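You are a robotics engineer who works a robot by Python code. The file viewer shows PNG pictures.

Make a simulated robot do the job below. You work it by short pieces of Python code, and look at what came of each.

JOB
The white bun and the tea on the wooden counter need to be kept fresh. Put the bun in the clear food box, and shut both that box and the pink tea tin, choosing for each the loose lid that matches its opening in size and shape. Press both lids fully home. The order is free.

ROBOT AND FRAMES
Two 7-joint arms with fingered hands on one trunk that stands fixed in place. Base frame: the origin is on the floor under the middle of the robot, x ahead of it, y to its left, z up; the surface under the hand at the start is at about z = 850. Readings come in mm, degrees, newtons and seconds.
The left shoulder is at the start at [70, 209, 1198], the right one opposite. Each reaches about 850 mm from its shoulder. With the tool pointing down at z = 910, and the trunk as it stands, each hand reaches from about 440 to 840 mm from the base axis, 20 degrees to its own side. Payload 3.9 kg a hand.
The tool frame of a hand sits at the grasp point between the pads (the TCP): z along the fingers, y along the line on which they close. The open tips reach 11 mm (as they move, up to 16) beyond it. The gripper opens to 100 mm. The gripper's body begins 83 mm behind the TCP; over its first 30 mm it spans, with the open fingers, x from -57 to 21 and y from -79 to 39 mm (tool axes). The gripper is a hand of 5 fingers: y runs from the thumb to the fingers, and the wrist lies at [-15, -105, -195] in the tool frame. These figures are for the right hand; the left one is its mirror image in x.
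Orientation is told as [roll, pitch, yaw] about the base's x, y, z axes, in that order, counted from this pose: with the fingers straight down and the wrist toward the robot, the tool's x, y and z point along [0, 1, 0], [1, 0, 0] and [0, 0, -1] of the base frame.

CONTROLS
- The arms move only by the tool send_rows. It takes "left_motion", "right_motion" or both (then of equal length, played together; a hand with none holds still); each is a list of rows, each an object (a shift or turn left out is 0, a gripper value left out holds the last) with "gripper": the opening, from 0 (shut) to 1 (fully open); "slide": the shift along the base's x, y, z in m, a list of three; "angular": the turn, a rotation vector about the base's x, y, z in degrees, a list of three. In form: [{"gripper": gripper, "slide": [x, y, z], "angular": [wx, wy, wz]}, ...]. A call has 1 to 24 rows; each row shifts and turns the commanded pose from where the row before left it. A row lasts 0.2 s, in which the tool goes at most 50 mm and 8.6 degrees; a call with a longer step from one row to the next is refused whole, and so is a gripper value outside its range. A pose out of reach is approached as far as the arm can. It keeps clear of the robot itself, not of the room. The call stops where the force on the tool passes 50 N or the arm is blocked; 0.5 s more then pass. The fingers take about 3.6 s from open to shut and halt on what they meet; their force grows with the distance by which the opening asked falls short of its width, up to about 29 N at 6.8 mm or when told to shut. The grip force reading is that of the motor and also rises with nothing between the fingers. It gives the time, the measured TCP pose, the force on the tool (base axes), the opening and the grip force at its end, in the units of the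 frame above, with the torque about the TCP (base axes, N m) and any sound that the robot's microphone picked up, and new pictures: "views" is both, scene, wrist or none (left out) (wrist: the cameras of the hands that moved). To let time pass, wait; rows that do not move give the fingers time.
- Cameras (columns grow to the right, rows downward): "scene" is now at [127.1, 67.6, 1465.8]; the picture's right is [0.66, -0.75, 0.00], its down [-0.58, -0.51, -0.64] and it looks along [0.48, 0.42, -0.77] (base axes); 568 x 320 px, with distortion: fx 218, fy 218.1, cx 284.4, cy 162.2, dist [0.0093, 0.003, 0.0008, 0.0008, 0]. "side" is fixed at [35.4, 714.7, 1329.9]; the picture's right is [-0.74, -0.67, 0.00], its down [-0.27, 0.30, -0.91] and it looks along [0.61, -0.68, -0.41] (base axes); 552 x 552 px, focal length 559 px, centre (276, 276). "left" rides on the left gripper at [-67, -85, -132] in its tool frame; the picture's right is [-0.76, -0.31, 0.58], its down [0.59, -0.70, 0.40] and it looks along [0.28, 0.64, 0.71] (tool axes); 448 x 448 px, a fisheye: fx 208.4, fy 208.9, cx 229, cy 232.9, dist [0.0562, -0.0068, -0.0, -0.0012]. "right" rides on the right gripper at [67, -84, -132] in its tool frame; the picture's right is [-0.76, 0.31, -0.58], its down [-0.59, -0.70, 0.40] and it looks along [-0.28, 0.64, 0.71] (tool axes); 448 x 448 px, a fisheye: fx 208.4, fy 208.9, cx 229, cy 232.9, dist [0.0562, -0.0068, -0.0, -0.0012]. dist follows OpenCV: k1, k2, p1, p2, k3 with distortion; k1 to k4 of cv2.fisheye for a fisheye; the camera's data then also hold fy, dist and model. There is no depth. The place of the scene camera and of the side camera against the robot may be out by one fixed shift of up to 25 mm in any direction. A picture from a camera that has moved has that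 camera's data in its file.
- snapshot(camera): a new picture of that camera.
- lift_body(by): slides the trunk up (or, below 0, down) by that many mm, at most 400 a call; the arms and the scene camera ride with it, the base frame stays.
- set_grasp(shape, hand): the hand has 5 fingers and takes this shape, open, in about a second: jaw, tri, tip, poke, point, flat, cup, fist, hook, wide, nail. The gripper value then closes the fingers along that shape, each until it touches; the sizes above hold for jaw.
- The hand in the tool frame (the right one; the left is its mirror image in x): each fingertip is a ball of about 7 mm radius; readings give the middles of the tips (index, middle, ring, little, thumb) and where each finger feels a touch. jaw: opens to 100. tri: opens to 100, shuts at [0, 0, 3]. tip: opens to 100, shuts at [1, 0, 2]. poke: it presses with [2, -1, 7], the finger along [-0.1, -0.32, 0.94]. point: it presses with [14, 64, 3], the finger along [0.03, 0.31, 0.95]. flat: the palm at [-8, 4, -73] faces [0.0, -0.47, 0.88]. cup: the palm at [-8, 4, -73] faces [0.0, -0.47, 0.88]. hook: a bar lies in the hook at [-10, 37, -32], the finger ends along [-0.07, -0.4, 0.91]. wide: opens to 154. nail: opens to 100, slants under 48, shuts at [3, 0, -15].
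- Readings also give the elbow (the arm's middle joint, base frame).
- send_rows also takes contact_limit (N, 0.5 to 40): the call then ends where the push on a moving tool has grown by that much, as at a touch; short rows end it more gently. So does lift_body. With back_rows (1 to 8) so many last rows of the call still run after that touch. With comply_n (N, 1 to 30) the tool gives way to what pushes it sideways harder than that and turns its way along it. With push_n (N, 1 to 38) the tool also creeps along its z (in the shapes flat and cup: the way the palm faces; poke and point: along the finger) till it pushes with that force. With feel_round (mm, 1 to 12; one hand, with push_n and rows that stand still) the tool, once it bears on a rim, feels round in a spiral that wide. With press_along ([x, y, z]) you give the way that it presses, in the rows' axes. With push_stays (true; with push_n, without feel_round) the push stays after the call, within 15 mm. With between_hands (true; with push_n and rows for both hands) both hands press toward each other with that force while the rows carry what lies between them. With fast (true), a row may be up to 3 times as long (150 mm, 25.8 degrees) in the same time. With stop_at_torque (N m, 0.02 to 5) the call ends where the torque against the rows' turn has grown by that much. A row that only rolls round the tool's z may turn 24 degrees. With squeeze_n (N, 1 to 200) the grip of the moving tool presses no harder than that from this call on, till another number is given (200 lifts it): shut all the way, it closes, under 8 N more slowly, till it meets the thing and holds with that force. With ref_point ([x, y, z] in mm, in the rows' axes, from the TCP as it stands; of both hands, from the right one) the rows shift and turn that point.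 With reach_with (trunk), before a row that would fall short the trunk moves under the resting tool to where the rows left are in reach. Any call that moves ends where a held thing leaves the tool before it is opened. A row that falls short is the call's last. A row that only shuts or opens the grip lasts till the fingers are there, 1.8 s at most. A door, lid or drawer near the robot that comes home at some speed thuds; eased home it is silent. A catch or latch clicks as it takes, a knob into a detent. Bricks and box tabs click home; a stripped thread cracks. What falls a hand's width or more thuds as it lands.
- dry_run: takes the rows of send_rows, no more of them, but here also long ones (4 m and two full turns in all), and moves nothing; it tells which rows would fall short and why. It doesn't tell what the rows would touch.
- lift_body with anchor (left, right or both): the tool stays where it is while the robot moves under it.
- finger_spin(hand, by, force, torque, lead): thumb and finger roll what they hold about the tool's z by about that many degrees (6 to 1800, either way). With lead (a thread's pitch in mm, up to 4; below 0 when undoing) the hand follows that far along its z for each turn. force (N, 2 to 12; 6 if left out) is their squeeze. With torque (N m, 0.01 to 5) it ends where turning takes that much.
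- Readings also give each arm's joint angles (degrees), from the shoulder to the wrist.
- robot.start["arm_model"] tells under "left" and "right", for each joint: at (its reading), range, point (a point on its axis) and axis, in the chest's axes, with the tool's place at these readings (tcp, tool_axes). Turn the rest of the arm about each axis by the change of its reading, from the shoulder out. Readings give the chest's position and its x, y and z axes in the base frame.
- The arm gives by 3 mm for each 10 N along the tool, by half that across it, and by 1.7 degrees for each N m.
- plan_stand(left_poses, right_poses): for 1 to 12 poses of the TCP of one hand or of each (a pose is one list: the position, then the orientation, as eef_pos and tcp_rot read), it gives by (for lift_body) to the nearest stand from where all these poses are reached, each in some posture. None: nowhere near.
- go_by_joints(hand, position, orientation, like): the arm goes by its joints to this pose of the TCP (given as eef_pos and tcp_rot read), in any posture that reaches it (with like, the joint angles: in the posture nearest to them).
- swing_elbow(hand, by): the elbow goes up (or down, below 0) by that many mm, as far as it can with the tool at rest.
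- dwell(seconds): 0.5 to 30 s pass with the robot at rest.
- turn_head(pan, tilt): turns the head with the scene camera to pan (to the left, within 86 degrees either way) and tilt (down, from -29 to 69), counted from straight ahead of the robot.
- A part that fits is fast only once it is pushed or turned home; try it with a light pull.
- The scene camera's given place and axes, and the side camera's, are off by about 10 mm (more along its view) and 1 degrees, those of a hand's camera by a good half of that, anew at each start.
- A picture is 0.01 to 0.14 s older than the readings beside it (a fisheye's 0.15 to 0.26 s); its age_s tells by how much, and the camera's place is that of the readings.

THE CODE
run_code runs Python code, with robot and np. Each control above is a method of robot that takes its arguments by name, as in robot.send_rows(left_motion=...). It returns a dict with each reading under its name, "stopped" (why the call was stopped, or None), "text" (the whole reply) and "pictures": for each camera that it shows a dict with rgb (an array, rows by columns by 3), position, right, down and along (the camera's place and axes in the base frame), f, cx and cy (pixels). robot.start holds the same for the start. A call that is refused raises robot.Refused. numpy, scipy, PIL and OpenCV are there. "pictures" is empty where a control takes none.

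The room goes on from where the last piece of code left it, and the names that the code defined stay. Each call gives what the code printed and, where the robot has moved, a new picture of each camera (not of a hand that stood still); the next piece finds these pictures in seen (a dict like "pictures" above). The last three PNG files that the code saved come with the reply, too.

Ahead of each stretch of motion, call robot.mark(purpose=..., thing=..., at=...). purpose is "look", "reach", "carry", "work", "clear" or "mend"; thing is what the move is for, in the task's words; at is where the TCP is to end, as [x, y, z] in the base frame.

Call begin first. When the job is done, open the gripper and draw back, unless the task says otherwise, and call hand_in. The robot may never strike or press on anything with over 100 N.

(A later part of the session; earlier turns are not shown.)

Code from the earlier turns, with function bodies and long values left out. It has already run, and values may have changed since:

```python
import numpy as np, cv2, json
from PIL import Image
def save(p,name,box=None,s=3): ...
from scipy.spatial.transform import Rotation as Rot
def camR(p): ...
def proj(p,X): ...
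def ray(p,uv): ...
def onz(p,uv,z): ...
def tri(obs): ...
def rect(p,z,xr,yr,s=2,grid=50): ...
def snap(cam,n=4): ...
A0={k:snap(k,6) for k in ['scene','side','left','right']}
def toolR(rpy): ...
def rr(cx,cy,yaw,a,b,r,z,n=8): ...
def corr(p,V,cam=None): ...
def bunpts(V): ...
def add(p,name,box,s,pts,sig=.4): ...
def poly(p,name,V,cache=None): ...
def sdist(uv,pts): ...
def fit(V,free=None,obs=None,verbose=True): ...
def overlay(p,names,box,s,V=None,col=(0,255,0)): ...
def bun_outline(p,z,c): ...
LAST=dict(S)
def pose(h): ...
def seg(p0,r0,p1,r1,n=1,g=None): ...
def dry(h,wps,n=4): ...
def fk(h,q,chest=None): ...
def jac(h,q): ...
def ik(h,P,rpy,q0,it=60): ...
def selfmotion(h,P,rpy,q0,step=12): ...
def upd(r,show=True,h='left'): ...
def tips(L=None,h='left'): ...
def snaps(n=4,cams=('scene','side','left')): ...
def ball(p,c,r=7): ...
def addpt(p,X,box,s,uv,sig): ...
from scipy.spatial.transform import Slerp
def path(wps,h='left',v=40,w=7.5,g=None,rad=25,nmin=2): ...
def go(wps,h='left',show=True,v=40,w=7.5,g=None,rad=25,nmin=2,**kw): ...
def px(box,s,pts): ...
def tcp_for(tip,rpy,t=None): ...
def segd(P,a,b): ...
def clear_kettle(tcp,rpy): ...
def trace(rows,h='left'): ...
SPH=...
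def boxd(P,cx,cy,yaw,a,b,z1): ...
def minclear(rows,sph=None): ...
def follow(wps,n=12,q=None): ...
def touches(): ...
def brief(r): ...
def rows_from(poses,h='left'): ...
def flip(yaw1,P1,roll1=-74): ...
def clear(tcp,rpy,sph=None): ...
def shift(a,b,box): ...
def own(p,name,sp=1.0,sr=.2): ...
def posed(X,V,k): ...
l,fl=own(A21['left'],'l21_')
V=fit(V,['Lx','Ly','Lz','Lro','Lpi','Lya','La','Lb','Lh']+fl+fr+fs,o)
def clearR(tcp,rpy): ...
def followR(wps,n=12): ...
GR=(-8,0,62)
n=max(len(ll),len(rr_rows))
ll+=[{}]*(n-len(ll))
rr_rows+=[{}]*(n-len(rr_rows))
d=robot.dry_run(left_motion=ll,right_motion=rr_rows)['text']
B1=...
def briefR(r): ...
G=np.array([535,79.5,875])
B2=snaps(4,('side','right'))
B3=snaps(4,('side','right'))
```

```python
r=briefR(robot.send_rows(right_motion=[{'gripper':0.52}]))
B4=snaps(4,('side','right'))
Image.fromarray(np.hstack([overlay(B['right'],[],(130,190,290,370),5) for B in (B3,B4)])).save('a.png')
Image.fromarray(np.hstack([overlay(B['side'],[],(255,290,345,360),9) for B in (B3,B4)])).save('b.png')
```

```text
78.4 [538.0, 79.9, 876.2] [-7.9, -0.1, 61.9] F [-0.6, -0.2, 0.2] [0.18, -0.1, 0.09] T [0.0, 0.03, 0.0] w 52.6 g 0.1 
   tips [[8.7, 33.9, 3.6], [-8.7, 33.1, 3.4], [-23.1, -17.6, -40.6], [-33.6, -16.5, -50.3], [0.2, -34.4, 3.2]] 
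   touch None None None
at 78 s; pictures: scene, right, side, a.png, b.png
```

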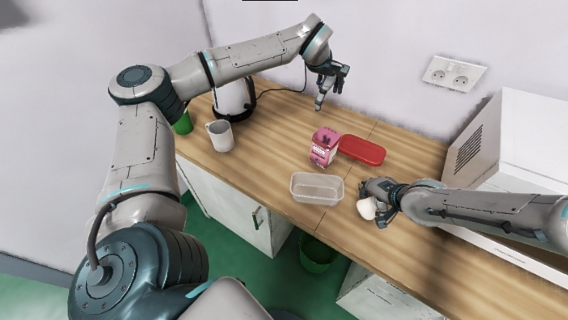

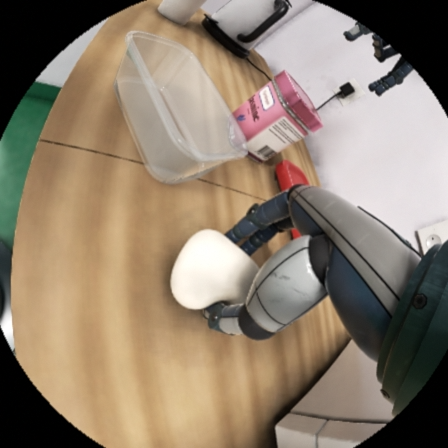

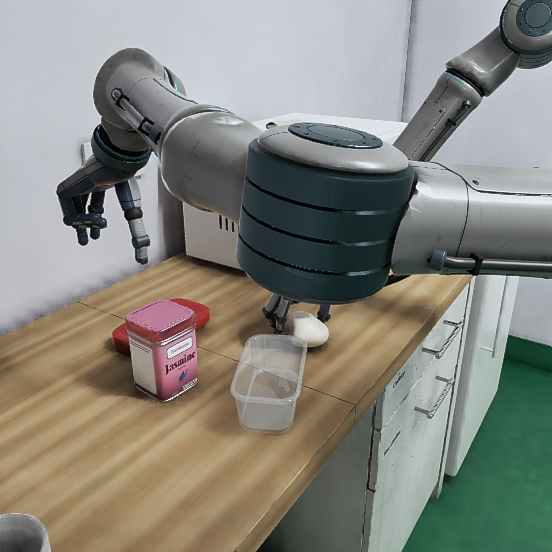

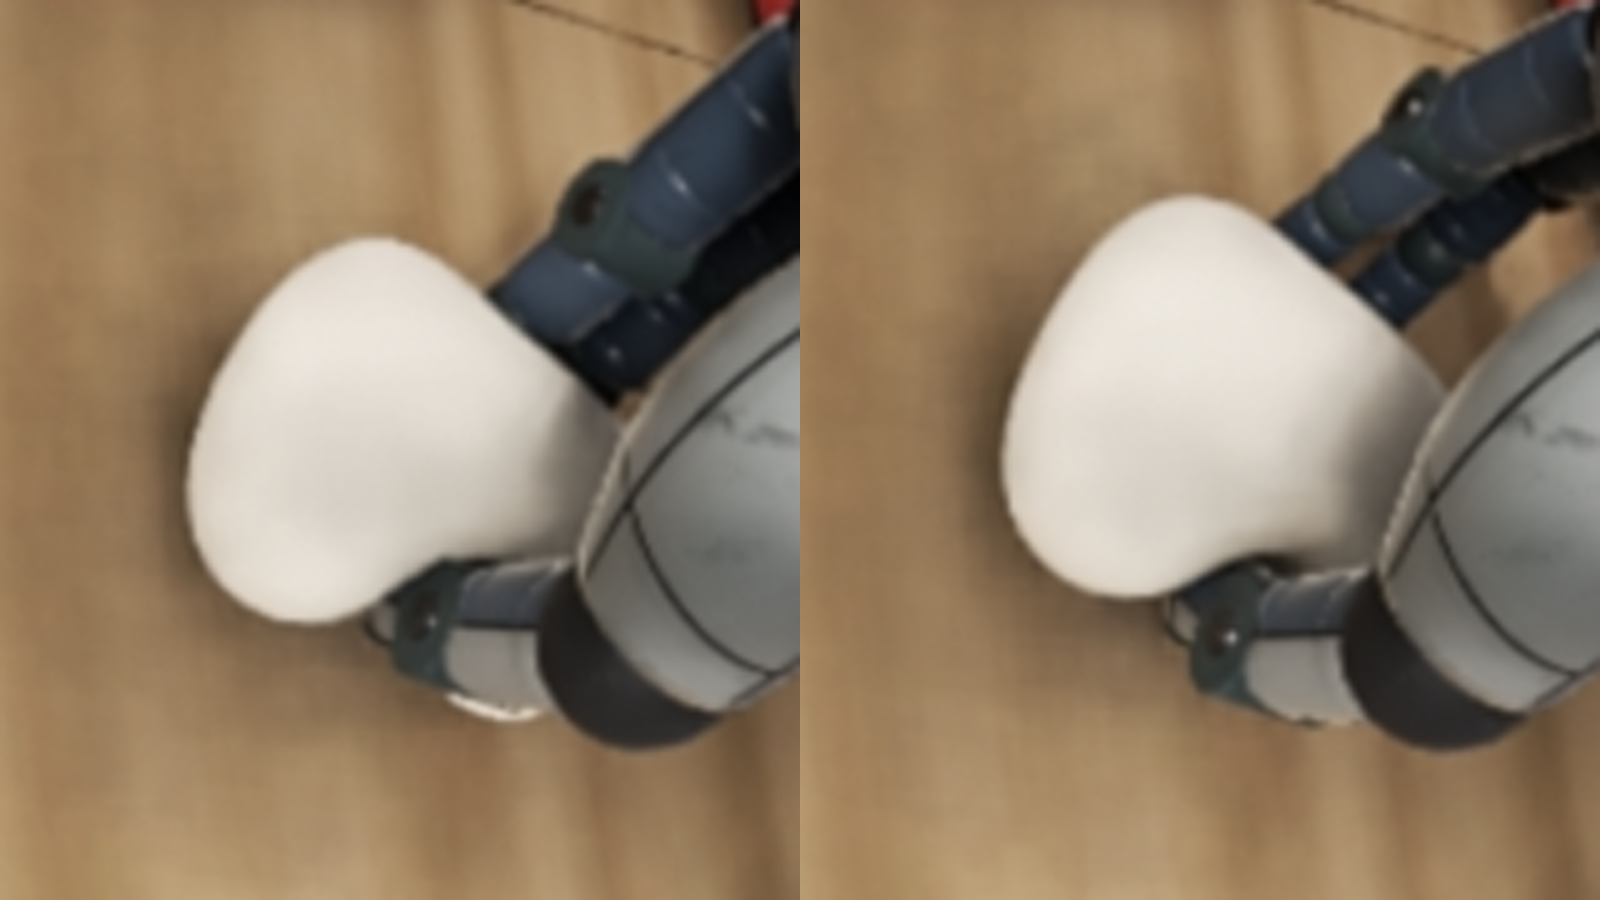

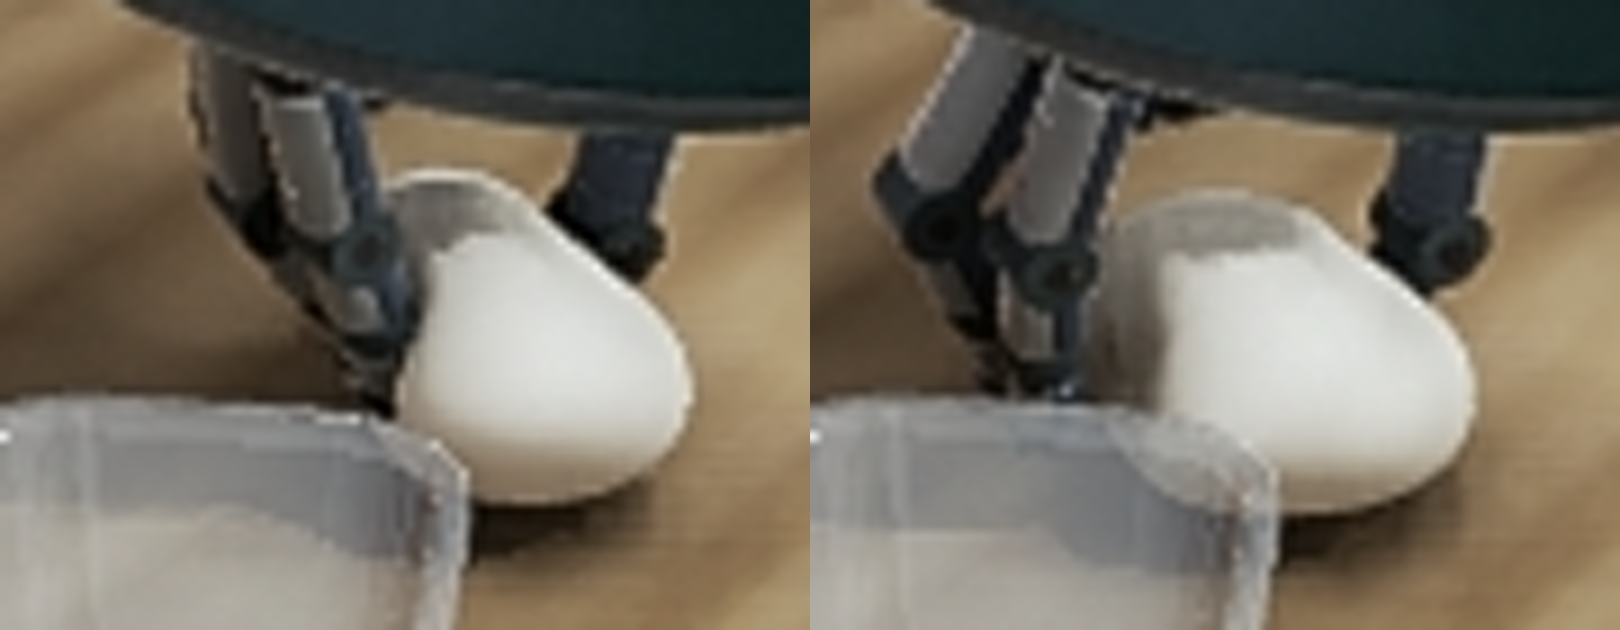

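```python
robot.mark(purpose='carry',thing='white bun',at=[465,227,879])
r=briefR(robot.send_rows(right_motion=[{},{},{'slide':[0,0,0.004]},{'slide':[0,0,0.008]},{'slide':[0,0,0.008]},{'slide':[0,0,0.005]},{},{},{}]))
B5=snaps(4,('side','right','scene'))
Image.fromarray(np.hstack([overlay(B['right'],[],(130,190,290,370),5) for B in (B4,B5)])).save('a.png')
Image.fromarray(np.hstack([overlay(B['side'],[],(255,290,345,360),9) for B in (B4,B5)])).save('b.png')
```

```text
80.3 [537.7, 81.2, 901.1] [-8.0, -0.1, 61.9] F [0.2, 1.0, -0.9] [-0.22, -0.14, 0.08] T [0.0, 0.03, -0.02] w 53.2 g 0.0 
   tips [[9.6, 33.2, 3.9], [-9.4, 32.9, 2.7], [-23.1, -17.6, -40.6], [-33.1, -15.9, -49.6], [-0.3, -34.1, 3.2]] 
   touch None None None
at 80 s; pictures: scene, right, side, a.png, b.png
```

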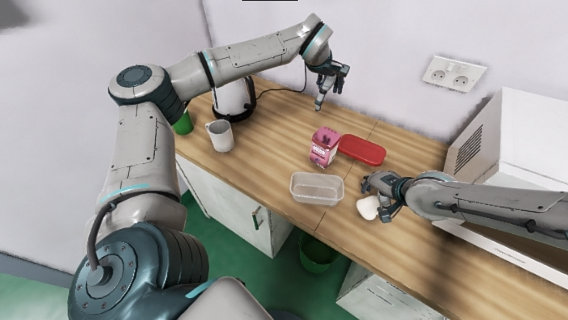

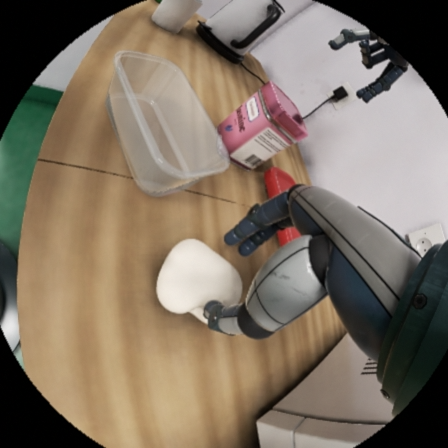

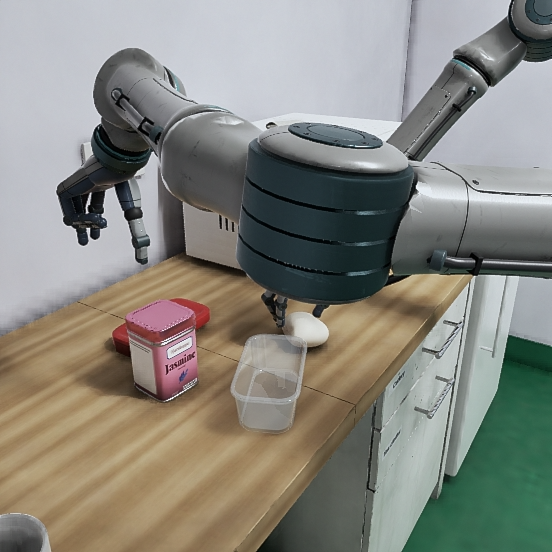

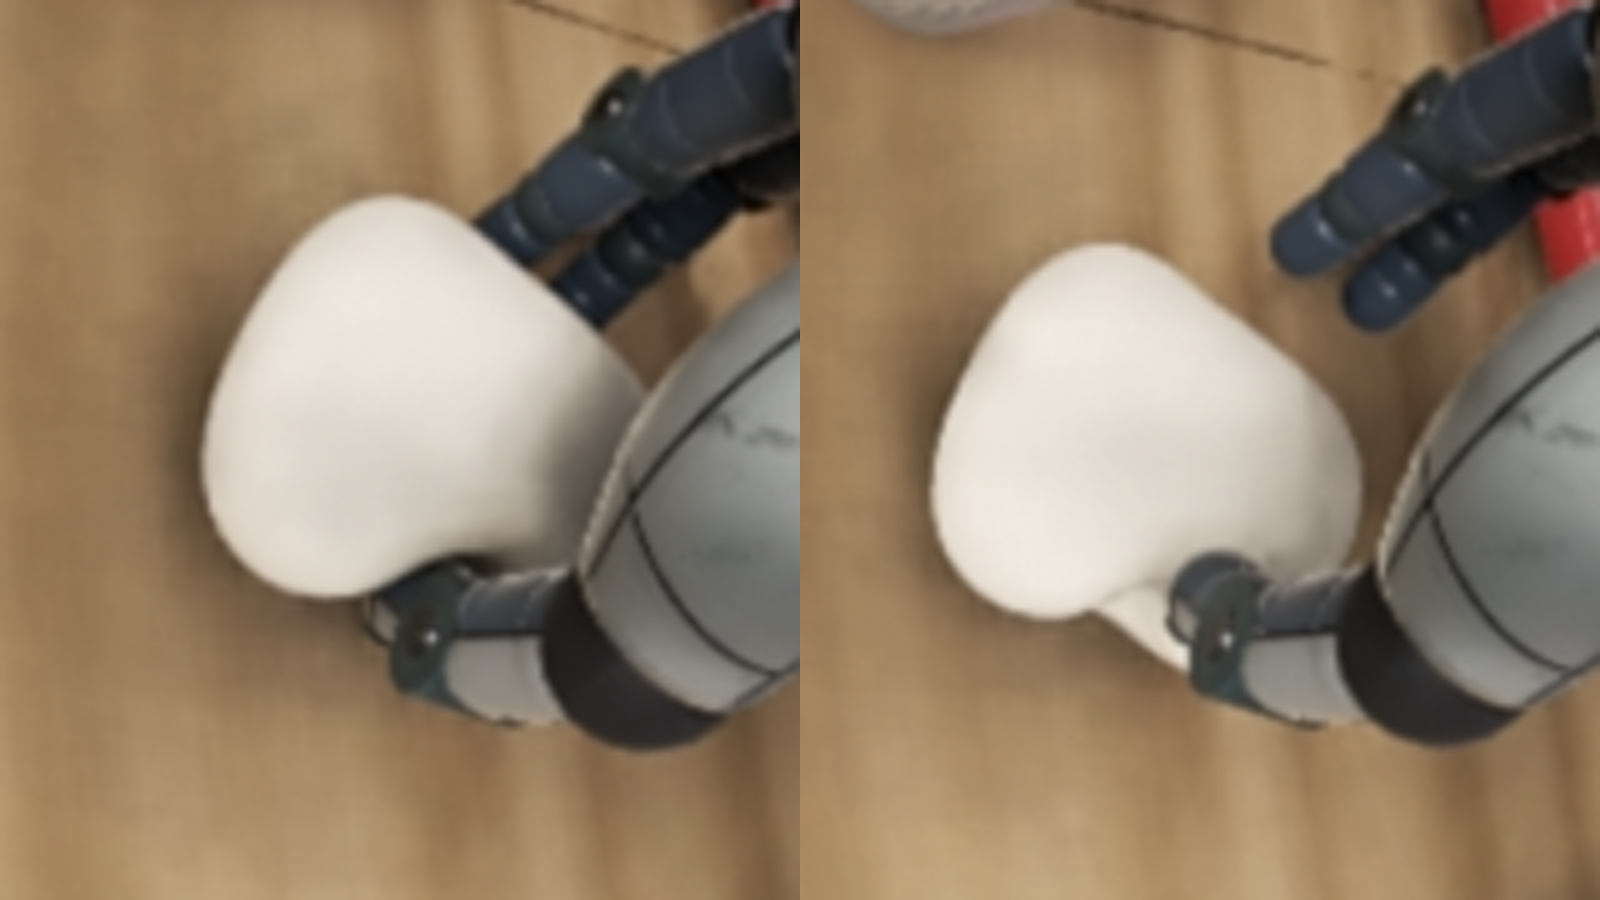

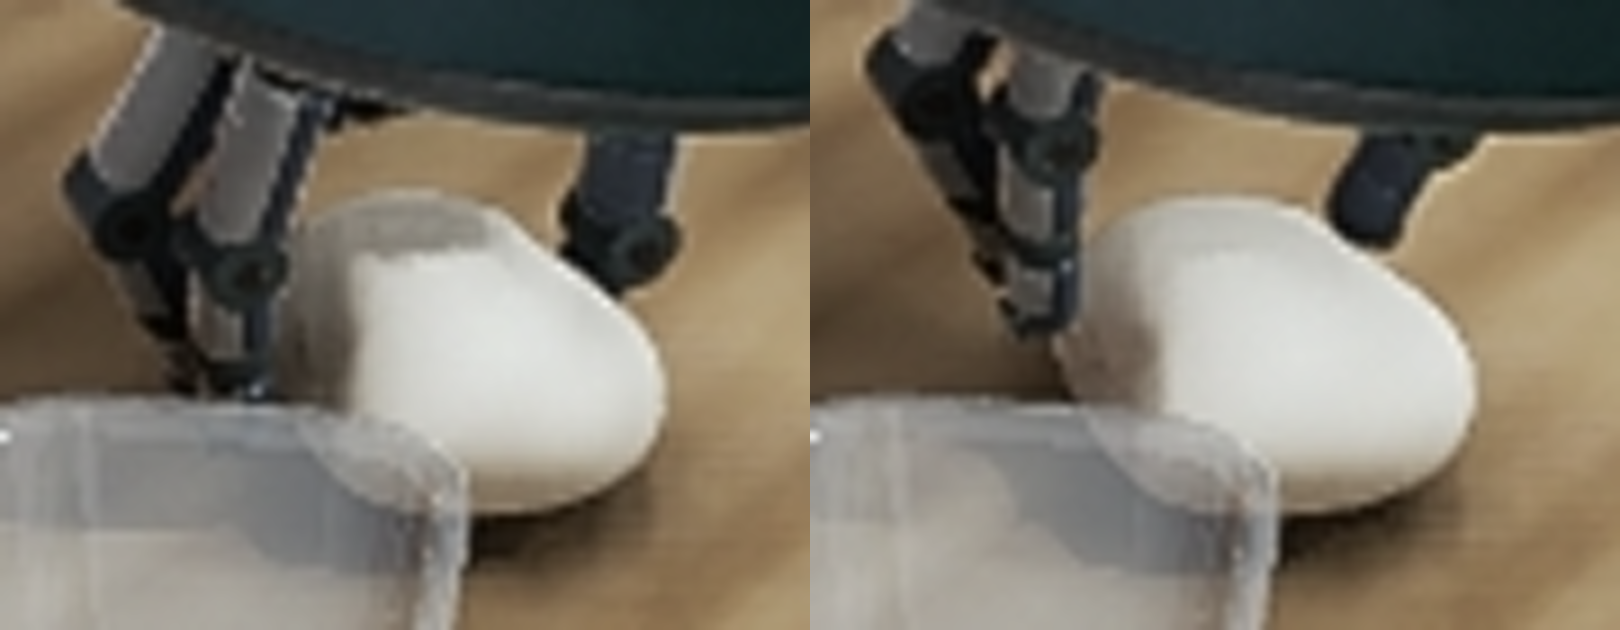

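```python
r=briefR(robot.dwell(seconds=2))
B6=snaps(5,('side','right','scene'))
Image.fromarray(np.hstack([overlay(B['right'],[],(140,220,260,340),7) for B in (B5,B6)])).save('a.png')
Image.fromarray(np.hstack([overlay(B['side'],[],(255,290,345,360),9) for B in (B5,B6)])).save('b.png')
Image.fromarray(np.hstack([rect(corr(B6['right'],V),873,(470,600),(10,140),6,20),rect(corr(B6['scene'],V),873,(470,600),(10,140),6,20)])).save('c.png')
```

```text
82.3 [537.7, 81.2, 900.9] [-7.9, -0.1, 61.9] F [-0.5, -0.3, 0.1] [-0.1, 0.18, 0.0] T [0.0, 0.01, -0.02] w 53.2 g 0.0 
   tips [[9.6, 33.2, 3.9], [-9.4, 32.9, 2.7], [-23.1, -17.6, -40.6], [-33.1, -15.9, -49.6], [-0.3, -34.1, 3.2]] 
   touch None None None
at 82 s; pictures: scene, side, a.png, b.png, c.png
```

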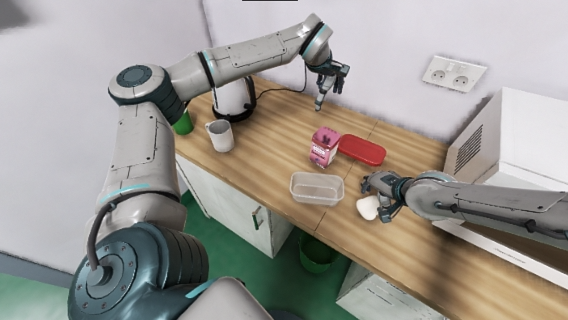

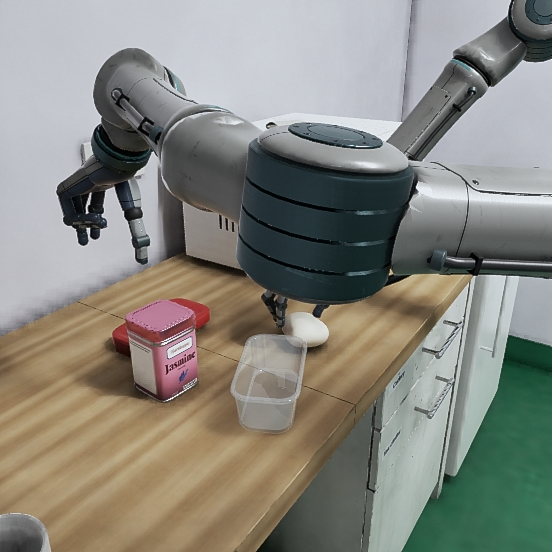

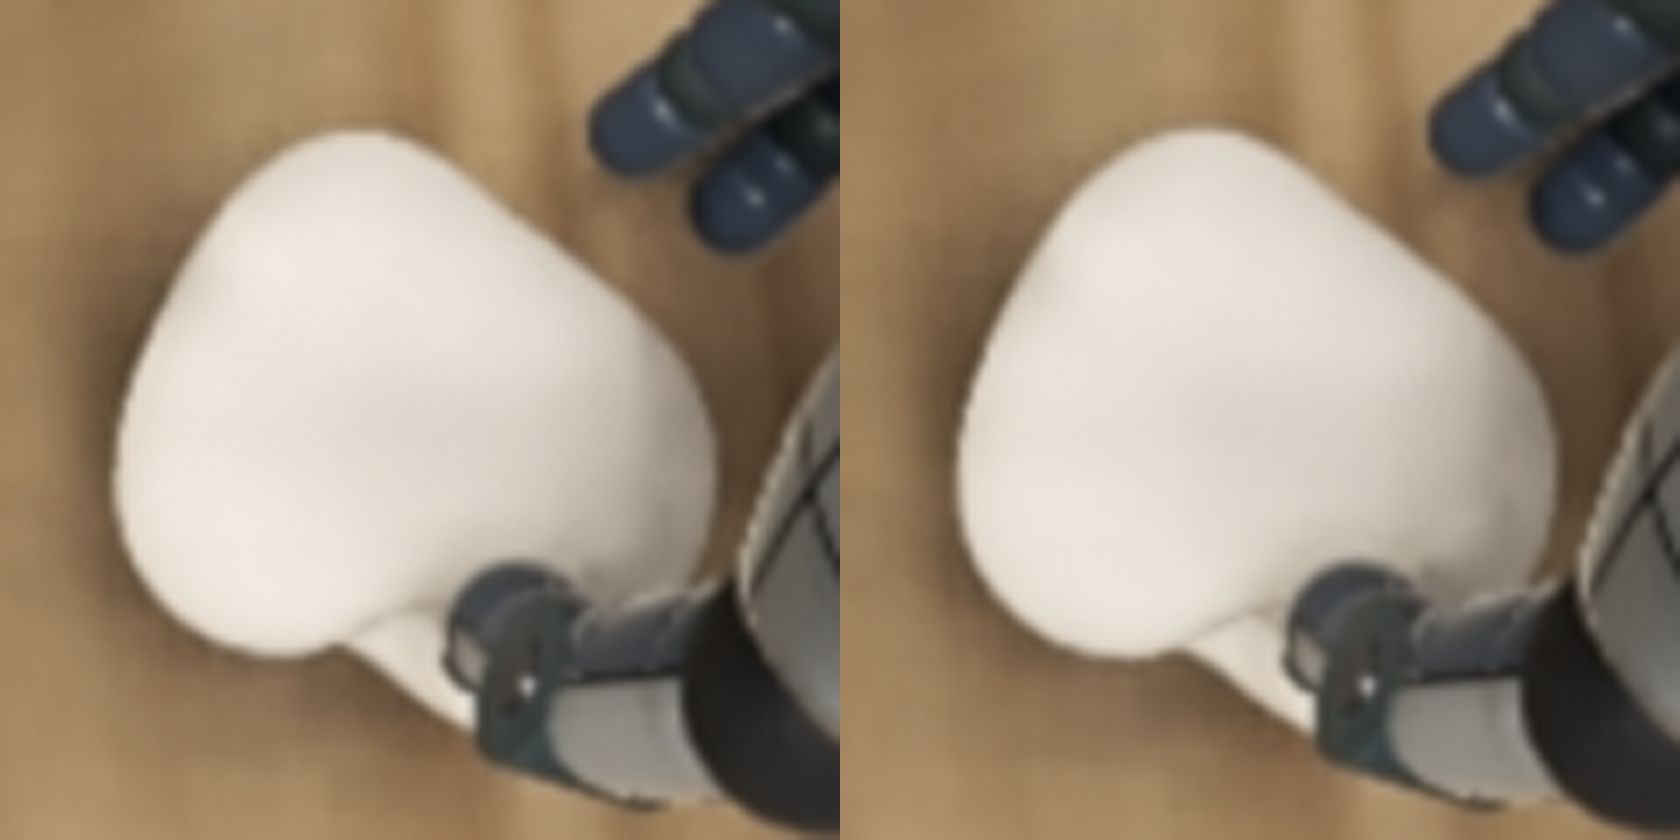

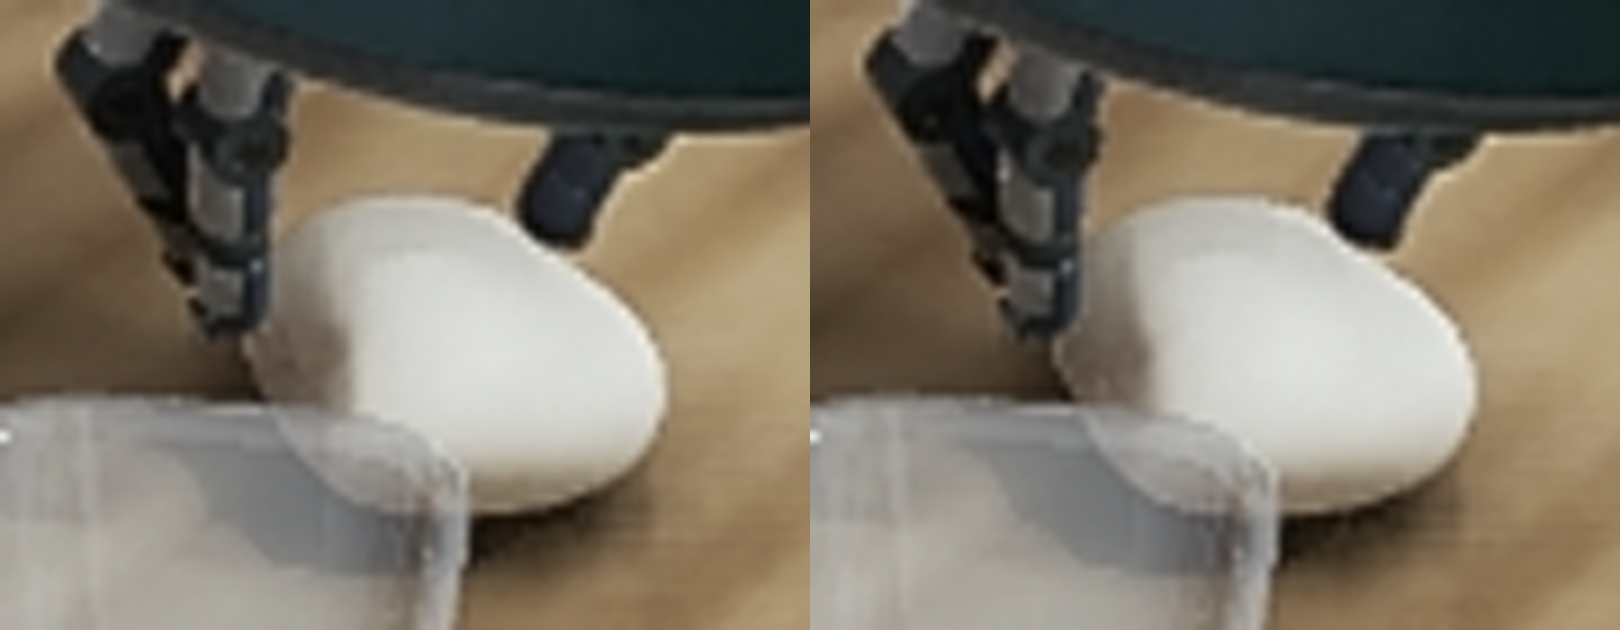

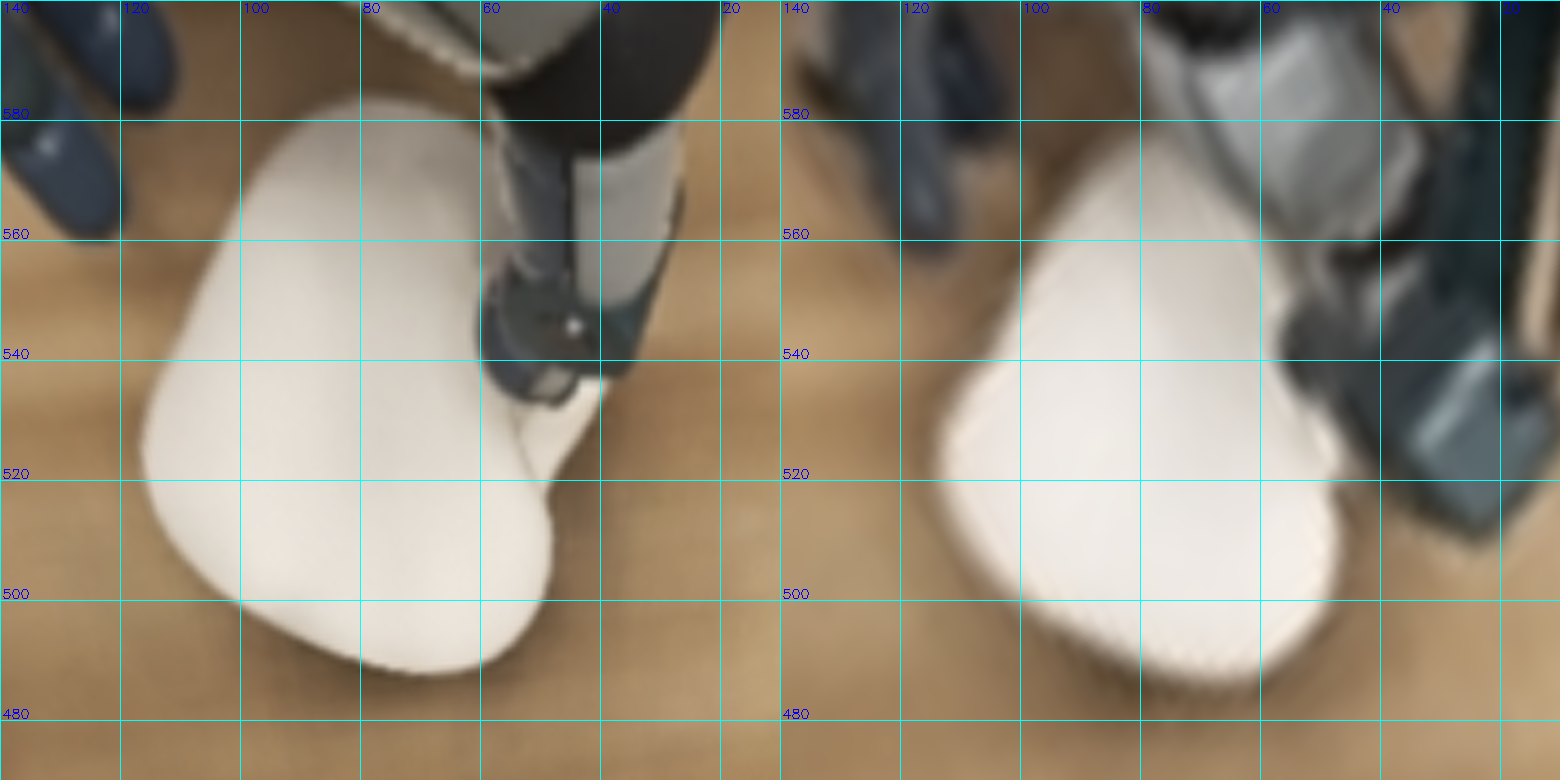

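```python
print(tri([(corr(A0['side'],V),(325.5,290.5)),(corr(A0['scene'],V),(432,223.5)),(corr(B1['right'],V),(230.5,410)),(corr(B5['right'],V),(257,423))]))
print(onz(corr(B1['left'],V),[(360,102),(447,140)],863))
for ro in (-8,-14):
    W=[((535,79,912),(ro,0,100)),((534,78,905),(ro,0,152)),((534,78,868),(ro,0,152)),((530,90,945),(ro,0,148)),((465,227,945),(ro,0,124.4)),((465,227,873),(ro,0,124.4)),((465,227,960),(ro,0,124.4))]
    followR(W); dry('right',W,3)
```

```text
(array([605.9, -83.8, 865.7]), [array([ 0.1, -0.2]), array([0.2, 0.2]), array([ 0. , -0.4]), array([ 0.1, -0.3])])
[[952.6 -24.1 863. ]
 [732.  -65.6 863. ]]
[535  79 912] (-8, 0, 100) True [ 93.  21.  71.  82. -43. -49. -46.] elbow [ 349. -288. 1204.] w [ 541.  -27. 1107.] {'tin': 140, 'box': 65, 'top': 59}
[534  78 905] (-8, 0, 152) True [  83.    1.   82.   43.  -18. -106.  -83.] elbow [ 357. -184. 1160.] w [ 621.   18. 1100.] {'tin': 128, 'box': 39, 'top': 62}
[534  78 868] (-8, 0, 152) True [  80.   -1.   81.   38.  -20. -104.  -87.] elbow [ 352. -172. 1141.] w [ 621.   18. 1063.] {'tin': 131, 'box': 28, 'top': 25}
[530  90 945] (-8, 0, 148) True [  87.    3.   83.   50.  -17. -103.  -77.] elbow [ 359. -197. 1181.] w [ 613.   24. 1140.] {'tin': 121, 'box': 27, 'top': 31}
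[465 227 945] (-8, 0, 124.4) True [ 91.  -4.  78.  64. -32. -66. -55.] elbow [ 356. -160. 1198.] w [ 514.  133. 1140.] {'tin': 71, 'box': 40, 'top': 102}
[465 227 873] (-8, 0, 124.4) True [ 84.  -6.  75.  59. -36. -62. -61.] elbow [ 351. -149. 1158.] w [ 514.  133. 1068.] {'tin': 67, 'box': -31, 'top': 30}
[465 227 960] (-8, 0, 124.4) True [ 93.  -4.  78.  64. -32. -67. -54.] elbow [ 356. -161. 1206.] w [ 514.  133. 1155.] {'tin': 67, 'box': -23, 'top': 37}
every row is in reach
right fingertips at the last pose, as now bent (base frame): [[437.0, 249.0, 955.0], [452.0, 259.0, 959.0], [486.0, 222.0, 1004.0], [493.0, 228.0, 1014.0], [482.0, 199.0, 958.0]]
[535  79 912] (-14, 0, 100) True [ 96.  23.  68.  88. -51. -41. -46.] elbow [ 346. -298. 1214.] w [ 521.  -30. 1105.] {'tin': 141, 'box': 65, 'top': 58}
[534  78 905] (-14, 0, 152) True [ 83.   7.  83.  52. -21. -98. -89.] elbow [ 358. -215. 1159.] w [ 612.   -0. 1098.] {'tin': 132, 'box': 44, 'top': 61}
[534  78 868] (-14, 0, 152) True [ 79.   5.  82.  48. -23. -96. -93.] elbow [ 355. -205. 1140.] w [ 612.   -0. 1061.] {'tin': 135, 'box': 30, 'top': 24}
[530  90 945] (-14, 0, 148) True [ 87.   9.  84.  58. -21. -94. -82.] elbow [ 359. -225. 1180.] w [ 602.    7. 1138.] {'tin': 126, 'box': 29, 'top': 31}
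[465 227 945] (-14, 0, 124.4) True [ 93.  -0.  77.  71. -38. -57. -57.] elbow [ 359. -180. 1203.] w [ 498.  122. 1138.] {'tin': 75, 'box': 40, 'top': 101}
[465 227 873] (-14, 0, 124.4) True [ 85.  -2.  74.  67. -42. -53. -64.] elbow [ 355. -169. 1162.] w [ 498.  122. 1066.] {'tin': 76, 'box': -31, 'top': 29}
[465 227 960] (-14, 0, 124.4) True [ 94.   0.  77.  72. -37. -58. -56.] elbow [ 359. -181. 1211.] w [ 498.  122. 1153.] {'tin': 77, 'box': -24, 'top': 37}
every row is in reach
right fingertips at the last pose, as now bent (base frame): [[438.0, 250.0, 954.0], [452.0, 259.0, 960.0], [482.0, 220.0, 1006.0], [488.0, 225.0, 1016.0], [483.0, 199.0, 958.0]]
at 82 s; pictures: scene, side
```

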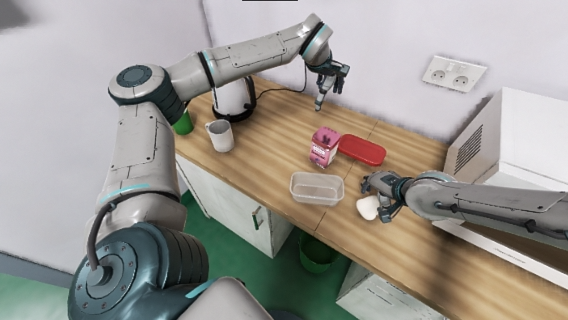

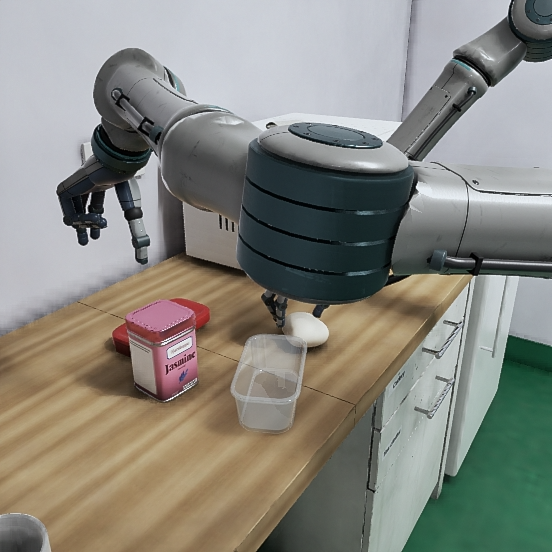

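```python
def mwclear(rows):
    q=np.array(LAST['right_joint angles']); out=[]
    for p,rp in trace(rows,'right'):
        q,pts,ok=ik('right',p,rp,q); L=np.vstack([np.linspace(pts[3],pts[5],20),p+toolR(rp)@[72,-82,-128]])
        out.append(int(boxd(L,606+175*.988+250*.156,-84+175*.156-250*.988,9,350,500,1140).min()))
    return out
GR=(-6,4,152)
rows=path([((534,80,922),(-3,8,85)),((532,80,924),(0,10,125)),((534,75,915),GR)],h='right',w=7.8)
for w in rows: w['gripper']=1.0
print(len(rows),mwclear(rows)); d=robot.dry_run(right_motion=rows)['text']; print(d)
if d.startswith('every') and min(mwclear(rows))>78:
    robot.mark(purpose='mend',thing='white bun, new grip',at=[534,74,870])
    r=briefR(robot.send_rows(right_motion=rows)); print(r['right_elbow'],r['right_joint angles'])
    B7=snaps(4,('side','right','scene'))
    Image.fromarray(np.hstack([rect(corr(B7['right'],V),871,(470,600),(10,140),6,20),rect(corr(B7['scene'],V),871,(470,600),(10,140),6,20)])).save('c.png')
```

```text
14 [143, 129, 118, 108, 102, 97, 94, 93, 94, 90, 86, 82, 72, 68]
every row is in reach
right fingertips at the last pose, as now bent (base frame): [[499.0, 82.0, 908.0], [507.0, 98.0, 911.0], [552.0, 84.0, 960.0], [555.0, 93.0, 969.0], [562.0, 59.0, 915.0]]
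at 82 s; pictures: scene, side
```

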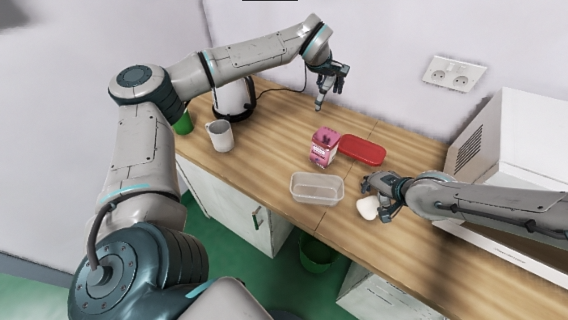

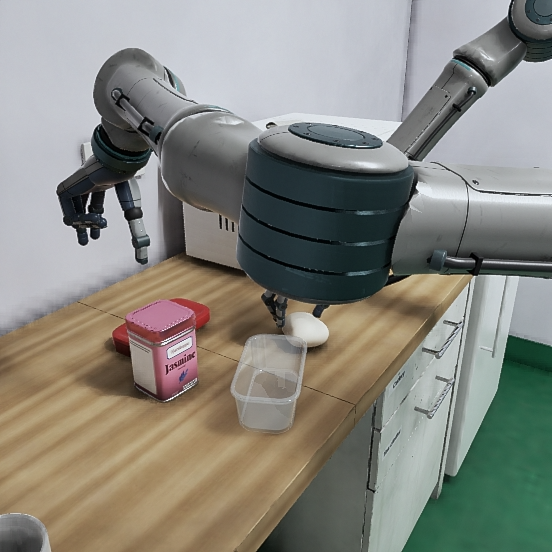

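```python
def mwclear(rows):
    q=np.array(LAST['right_joint angles']); out=[]
    for p,rp in trace(rows,'right'):
        q,pts,ok=ik('right',p,rp,q); L=np.vstack([np.linspace(pts[3],pts[5],20),p+toolR(rp)@[72,-82,-128]])
        out.append(int((boxd(L,606+175*.988+250*.156,-84+175*.156-250*.988,9,350,500,1140)-np.r_[[58]*20,20]).min()))
    return out
print(mwclear(rows))
if min(mwclear(rows))>20:
    robot.mark(purpose='mend',thing='white bun, new grip',at=[534,74,870])
    r=briefR(robot.send_rows(right_motion=rows)); print(r['right_elbow'],r['right_joint angles'])
    B7=snaps(4,('side','right','scene'))
    Image.fromarray(np.hstack([rect(corr(B7['right'],V),871,(470,600),(10,140),6,20),rect(corr(B7['scene'],V),871,(470,600),(10,140),6,20)])).save('c.png')
```

```text
[85, 71, 60, 50, 44, 39, 36, 35, 36, 32, 28, 24, 23, 23]
85.6 [529.9, 74.6, 914.9] [-6.1, 4.3, 152.3] F [-0.3, 0.7, -0.4] None T [-0.01, 0.01, 0.01] w 99.7 g 0.1 
   tips [[9.3, 55.2, 0.1], [-9.3, 57.0, 4.0], [-23.1, -17.6, -40.6], [-32.4, -15.2, -48.1], [0.0, -59.0, 2.8]] 
   touch None None None
[355.7, -192.2, 1175.7] [86.6, 2.5, 79.3, 48.8, -20.2, -102.8, -80.7]
at 86 s; pictures: scene, right, side, c.png
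```

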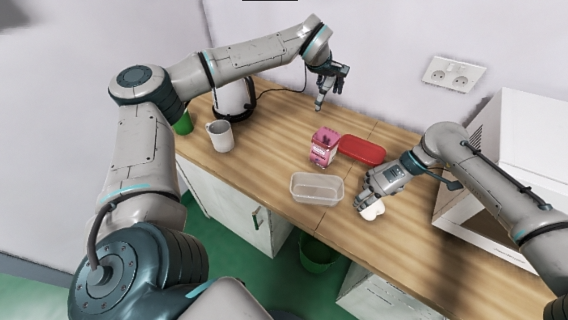

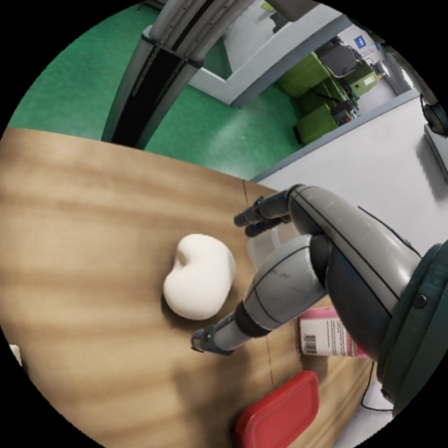

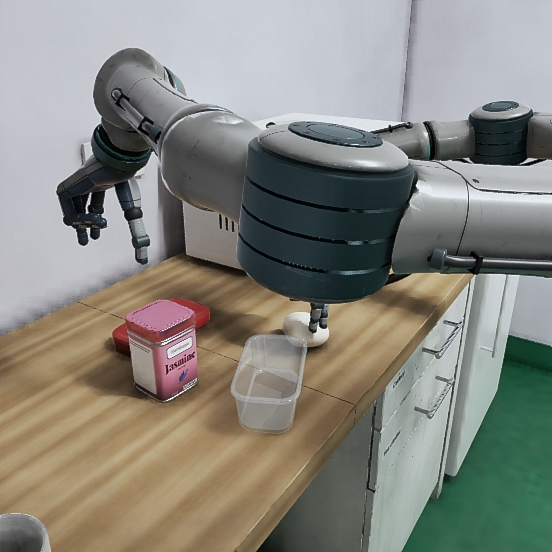

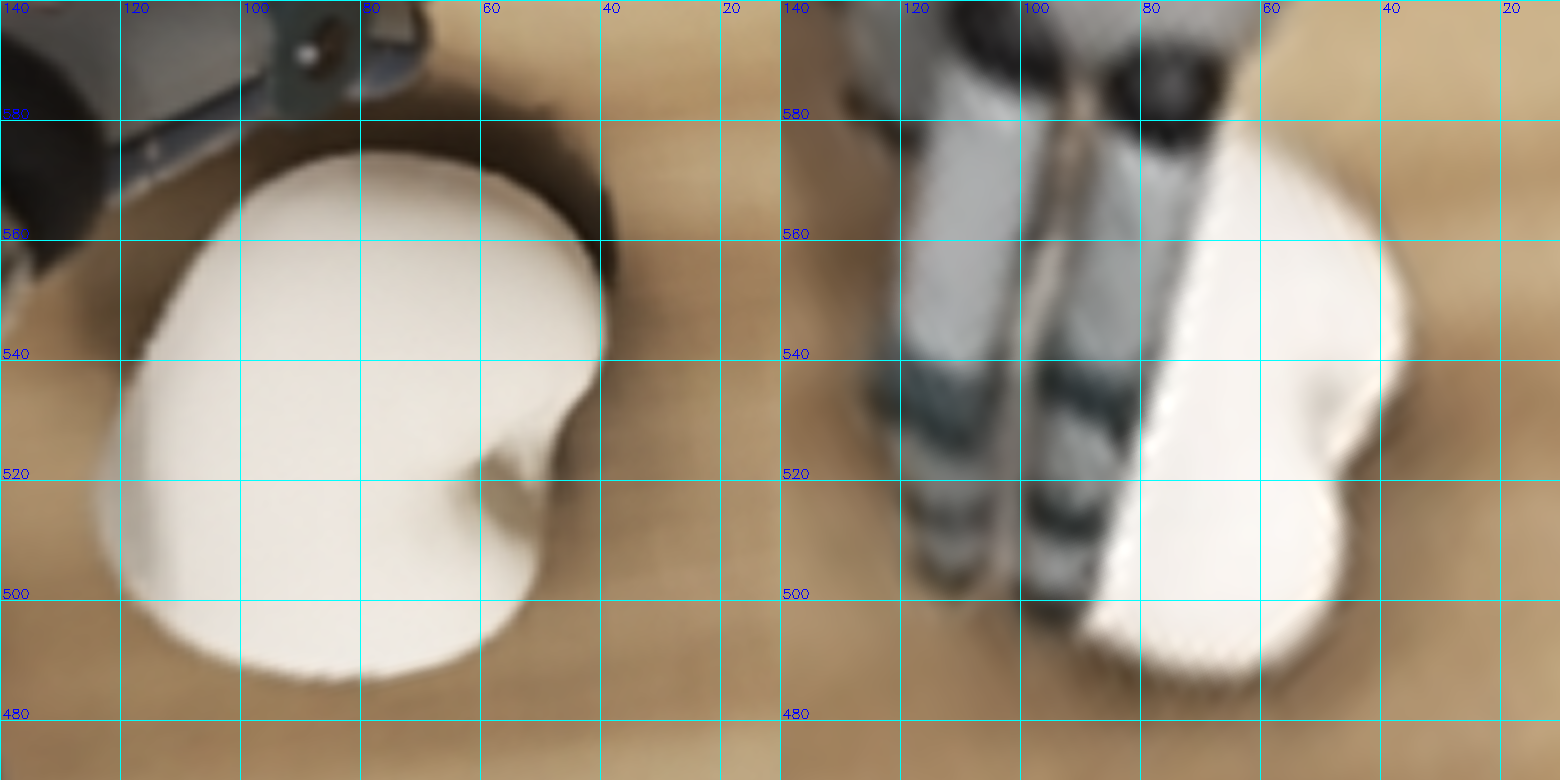

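```python
GR=(-6,2,152); G=np.array([531.5,75,867])
rows=path([(G,GR)],h='right',v=18); print(mwclear(rows))
r=briefR(robot.send_rows(right_motion=rows+[{'gripper':0.45}],squeeze_n=3))
B8=snaps(4,('side','right'))
Image.fromarray(np.hstack([overlay(B['right'],[],(130,190,290,370),5) for B in (B7,B8)])).save('a.png')
Image.fromarray(np.hstack([overlay(B['side'],[],(255,290,345,360),9) for B in (B7,B8)])).save('b.png')
```

```text
[24, 23, 22, 22, 22]
88.6 [533.3, 75.0, 868.1] [-6.2, 2.2, 152.1] F [-0.1, 0.5, -0.4] None T [0.0, 0.01, -0.03] w 46.9 g 2.9 
   tips [[9.3, 28.0, 4.4], [-8.3, 28.5, 4.3], [-22.6, -19.1, -46.1], [-32.8, -16.0, -54.1], [-0.4, -34.5, 3.0]] 
   touch None None None
at 89 s; pictures: scene, right, side, a.png, b.png
```

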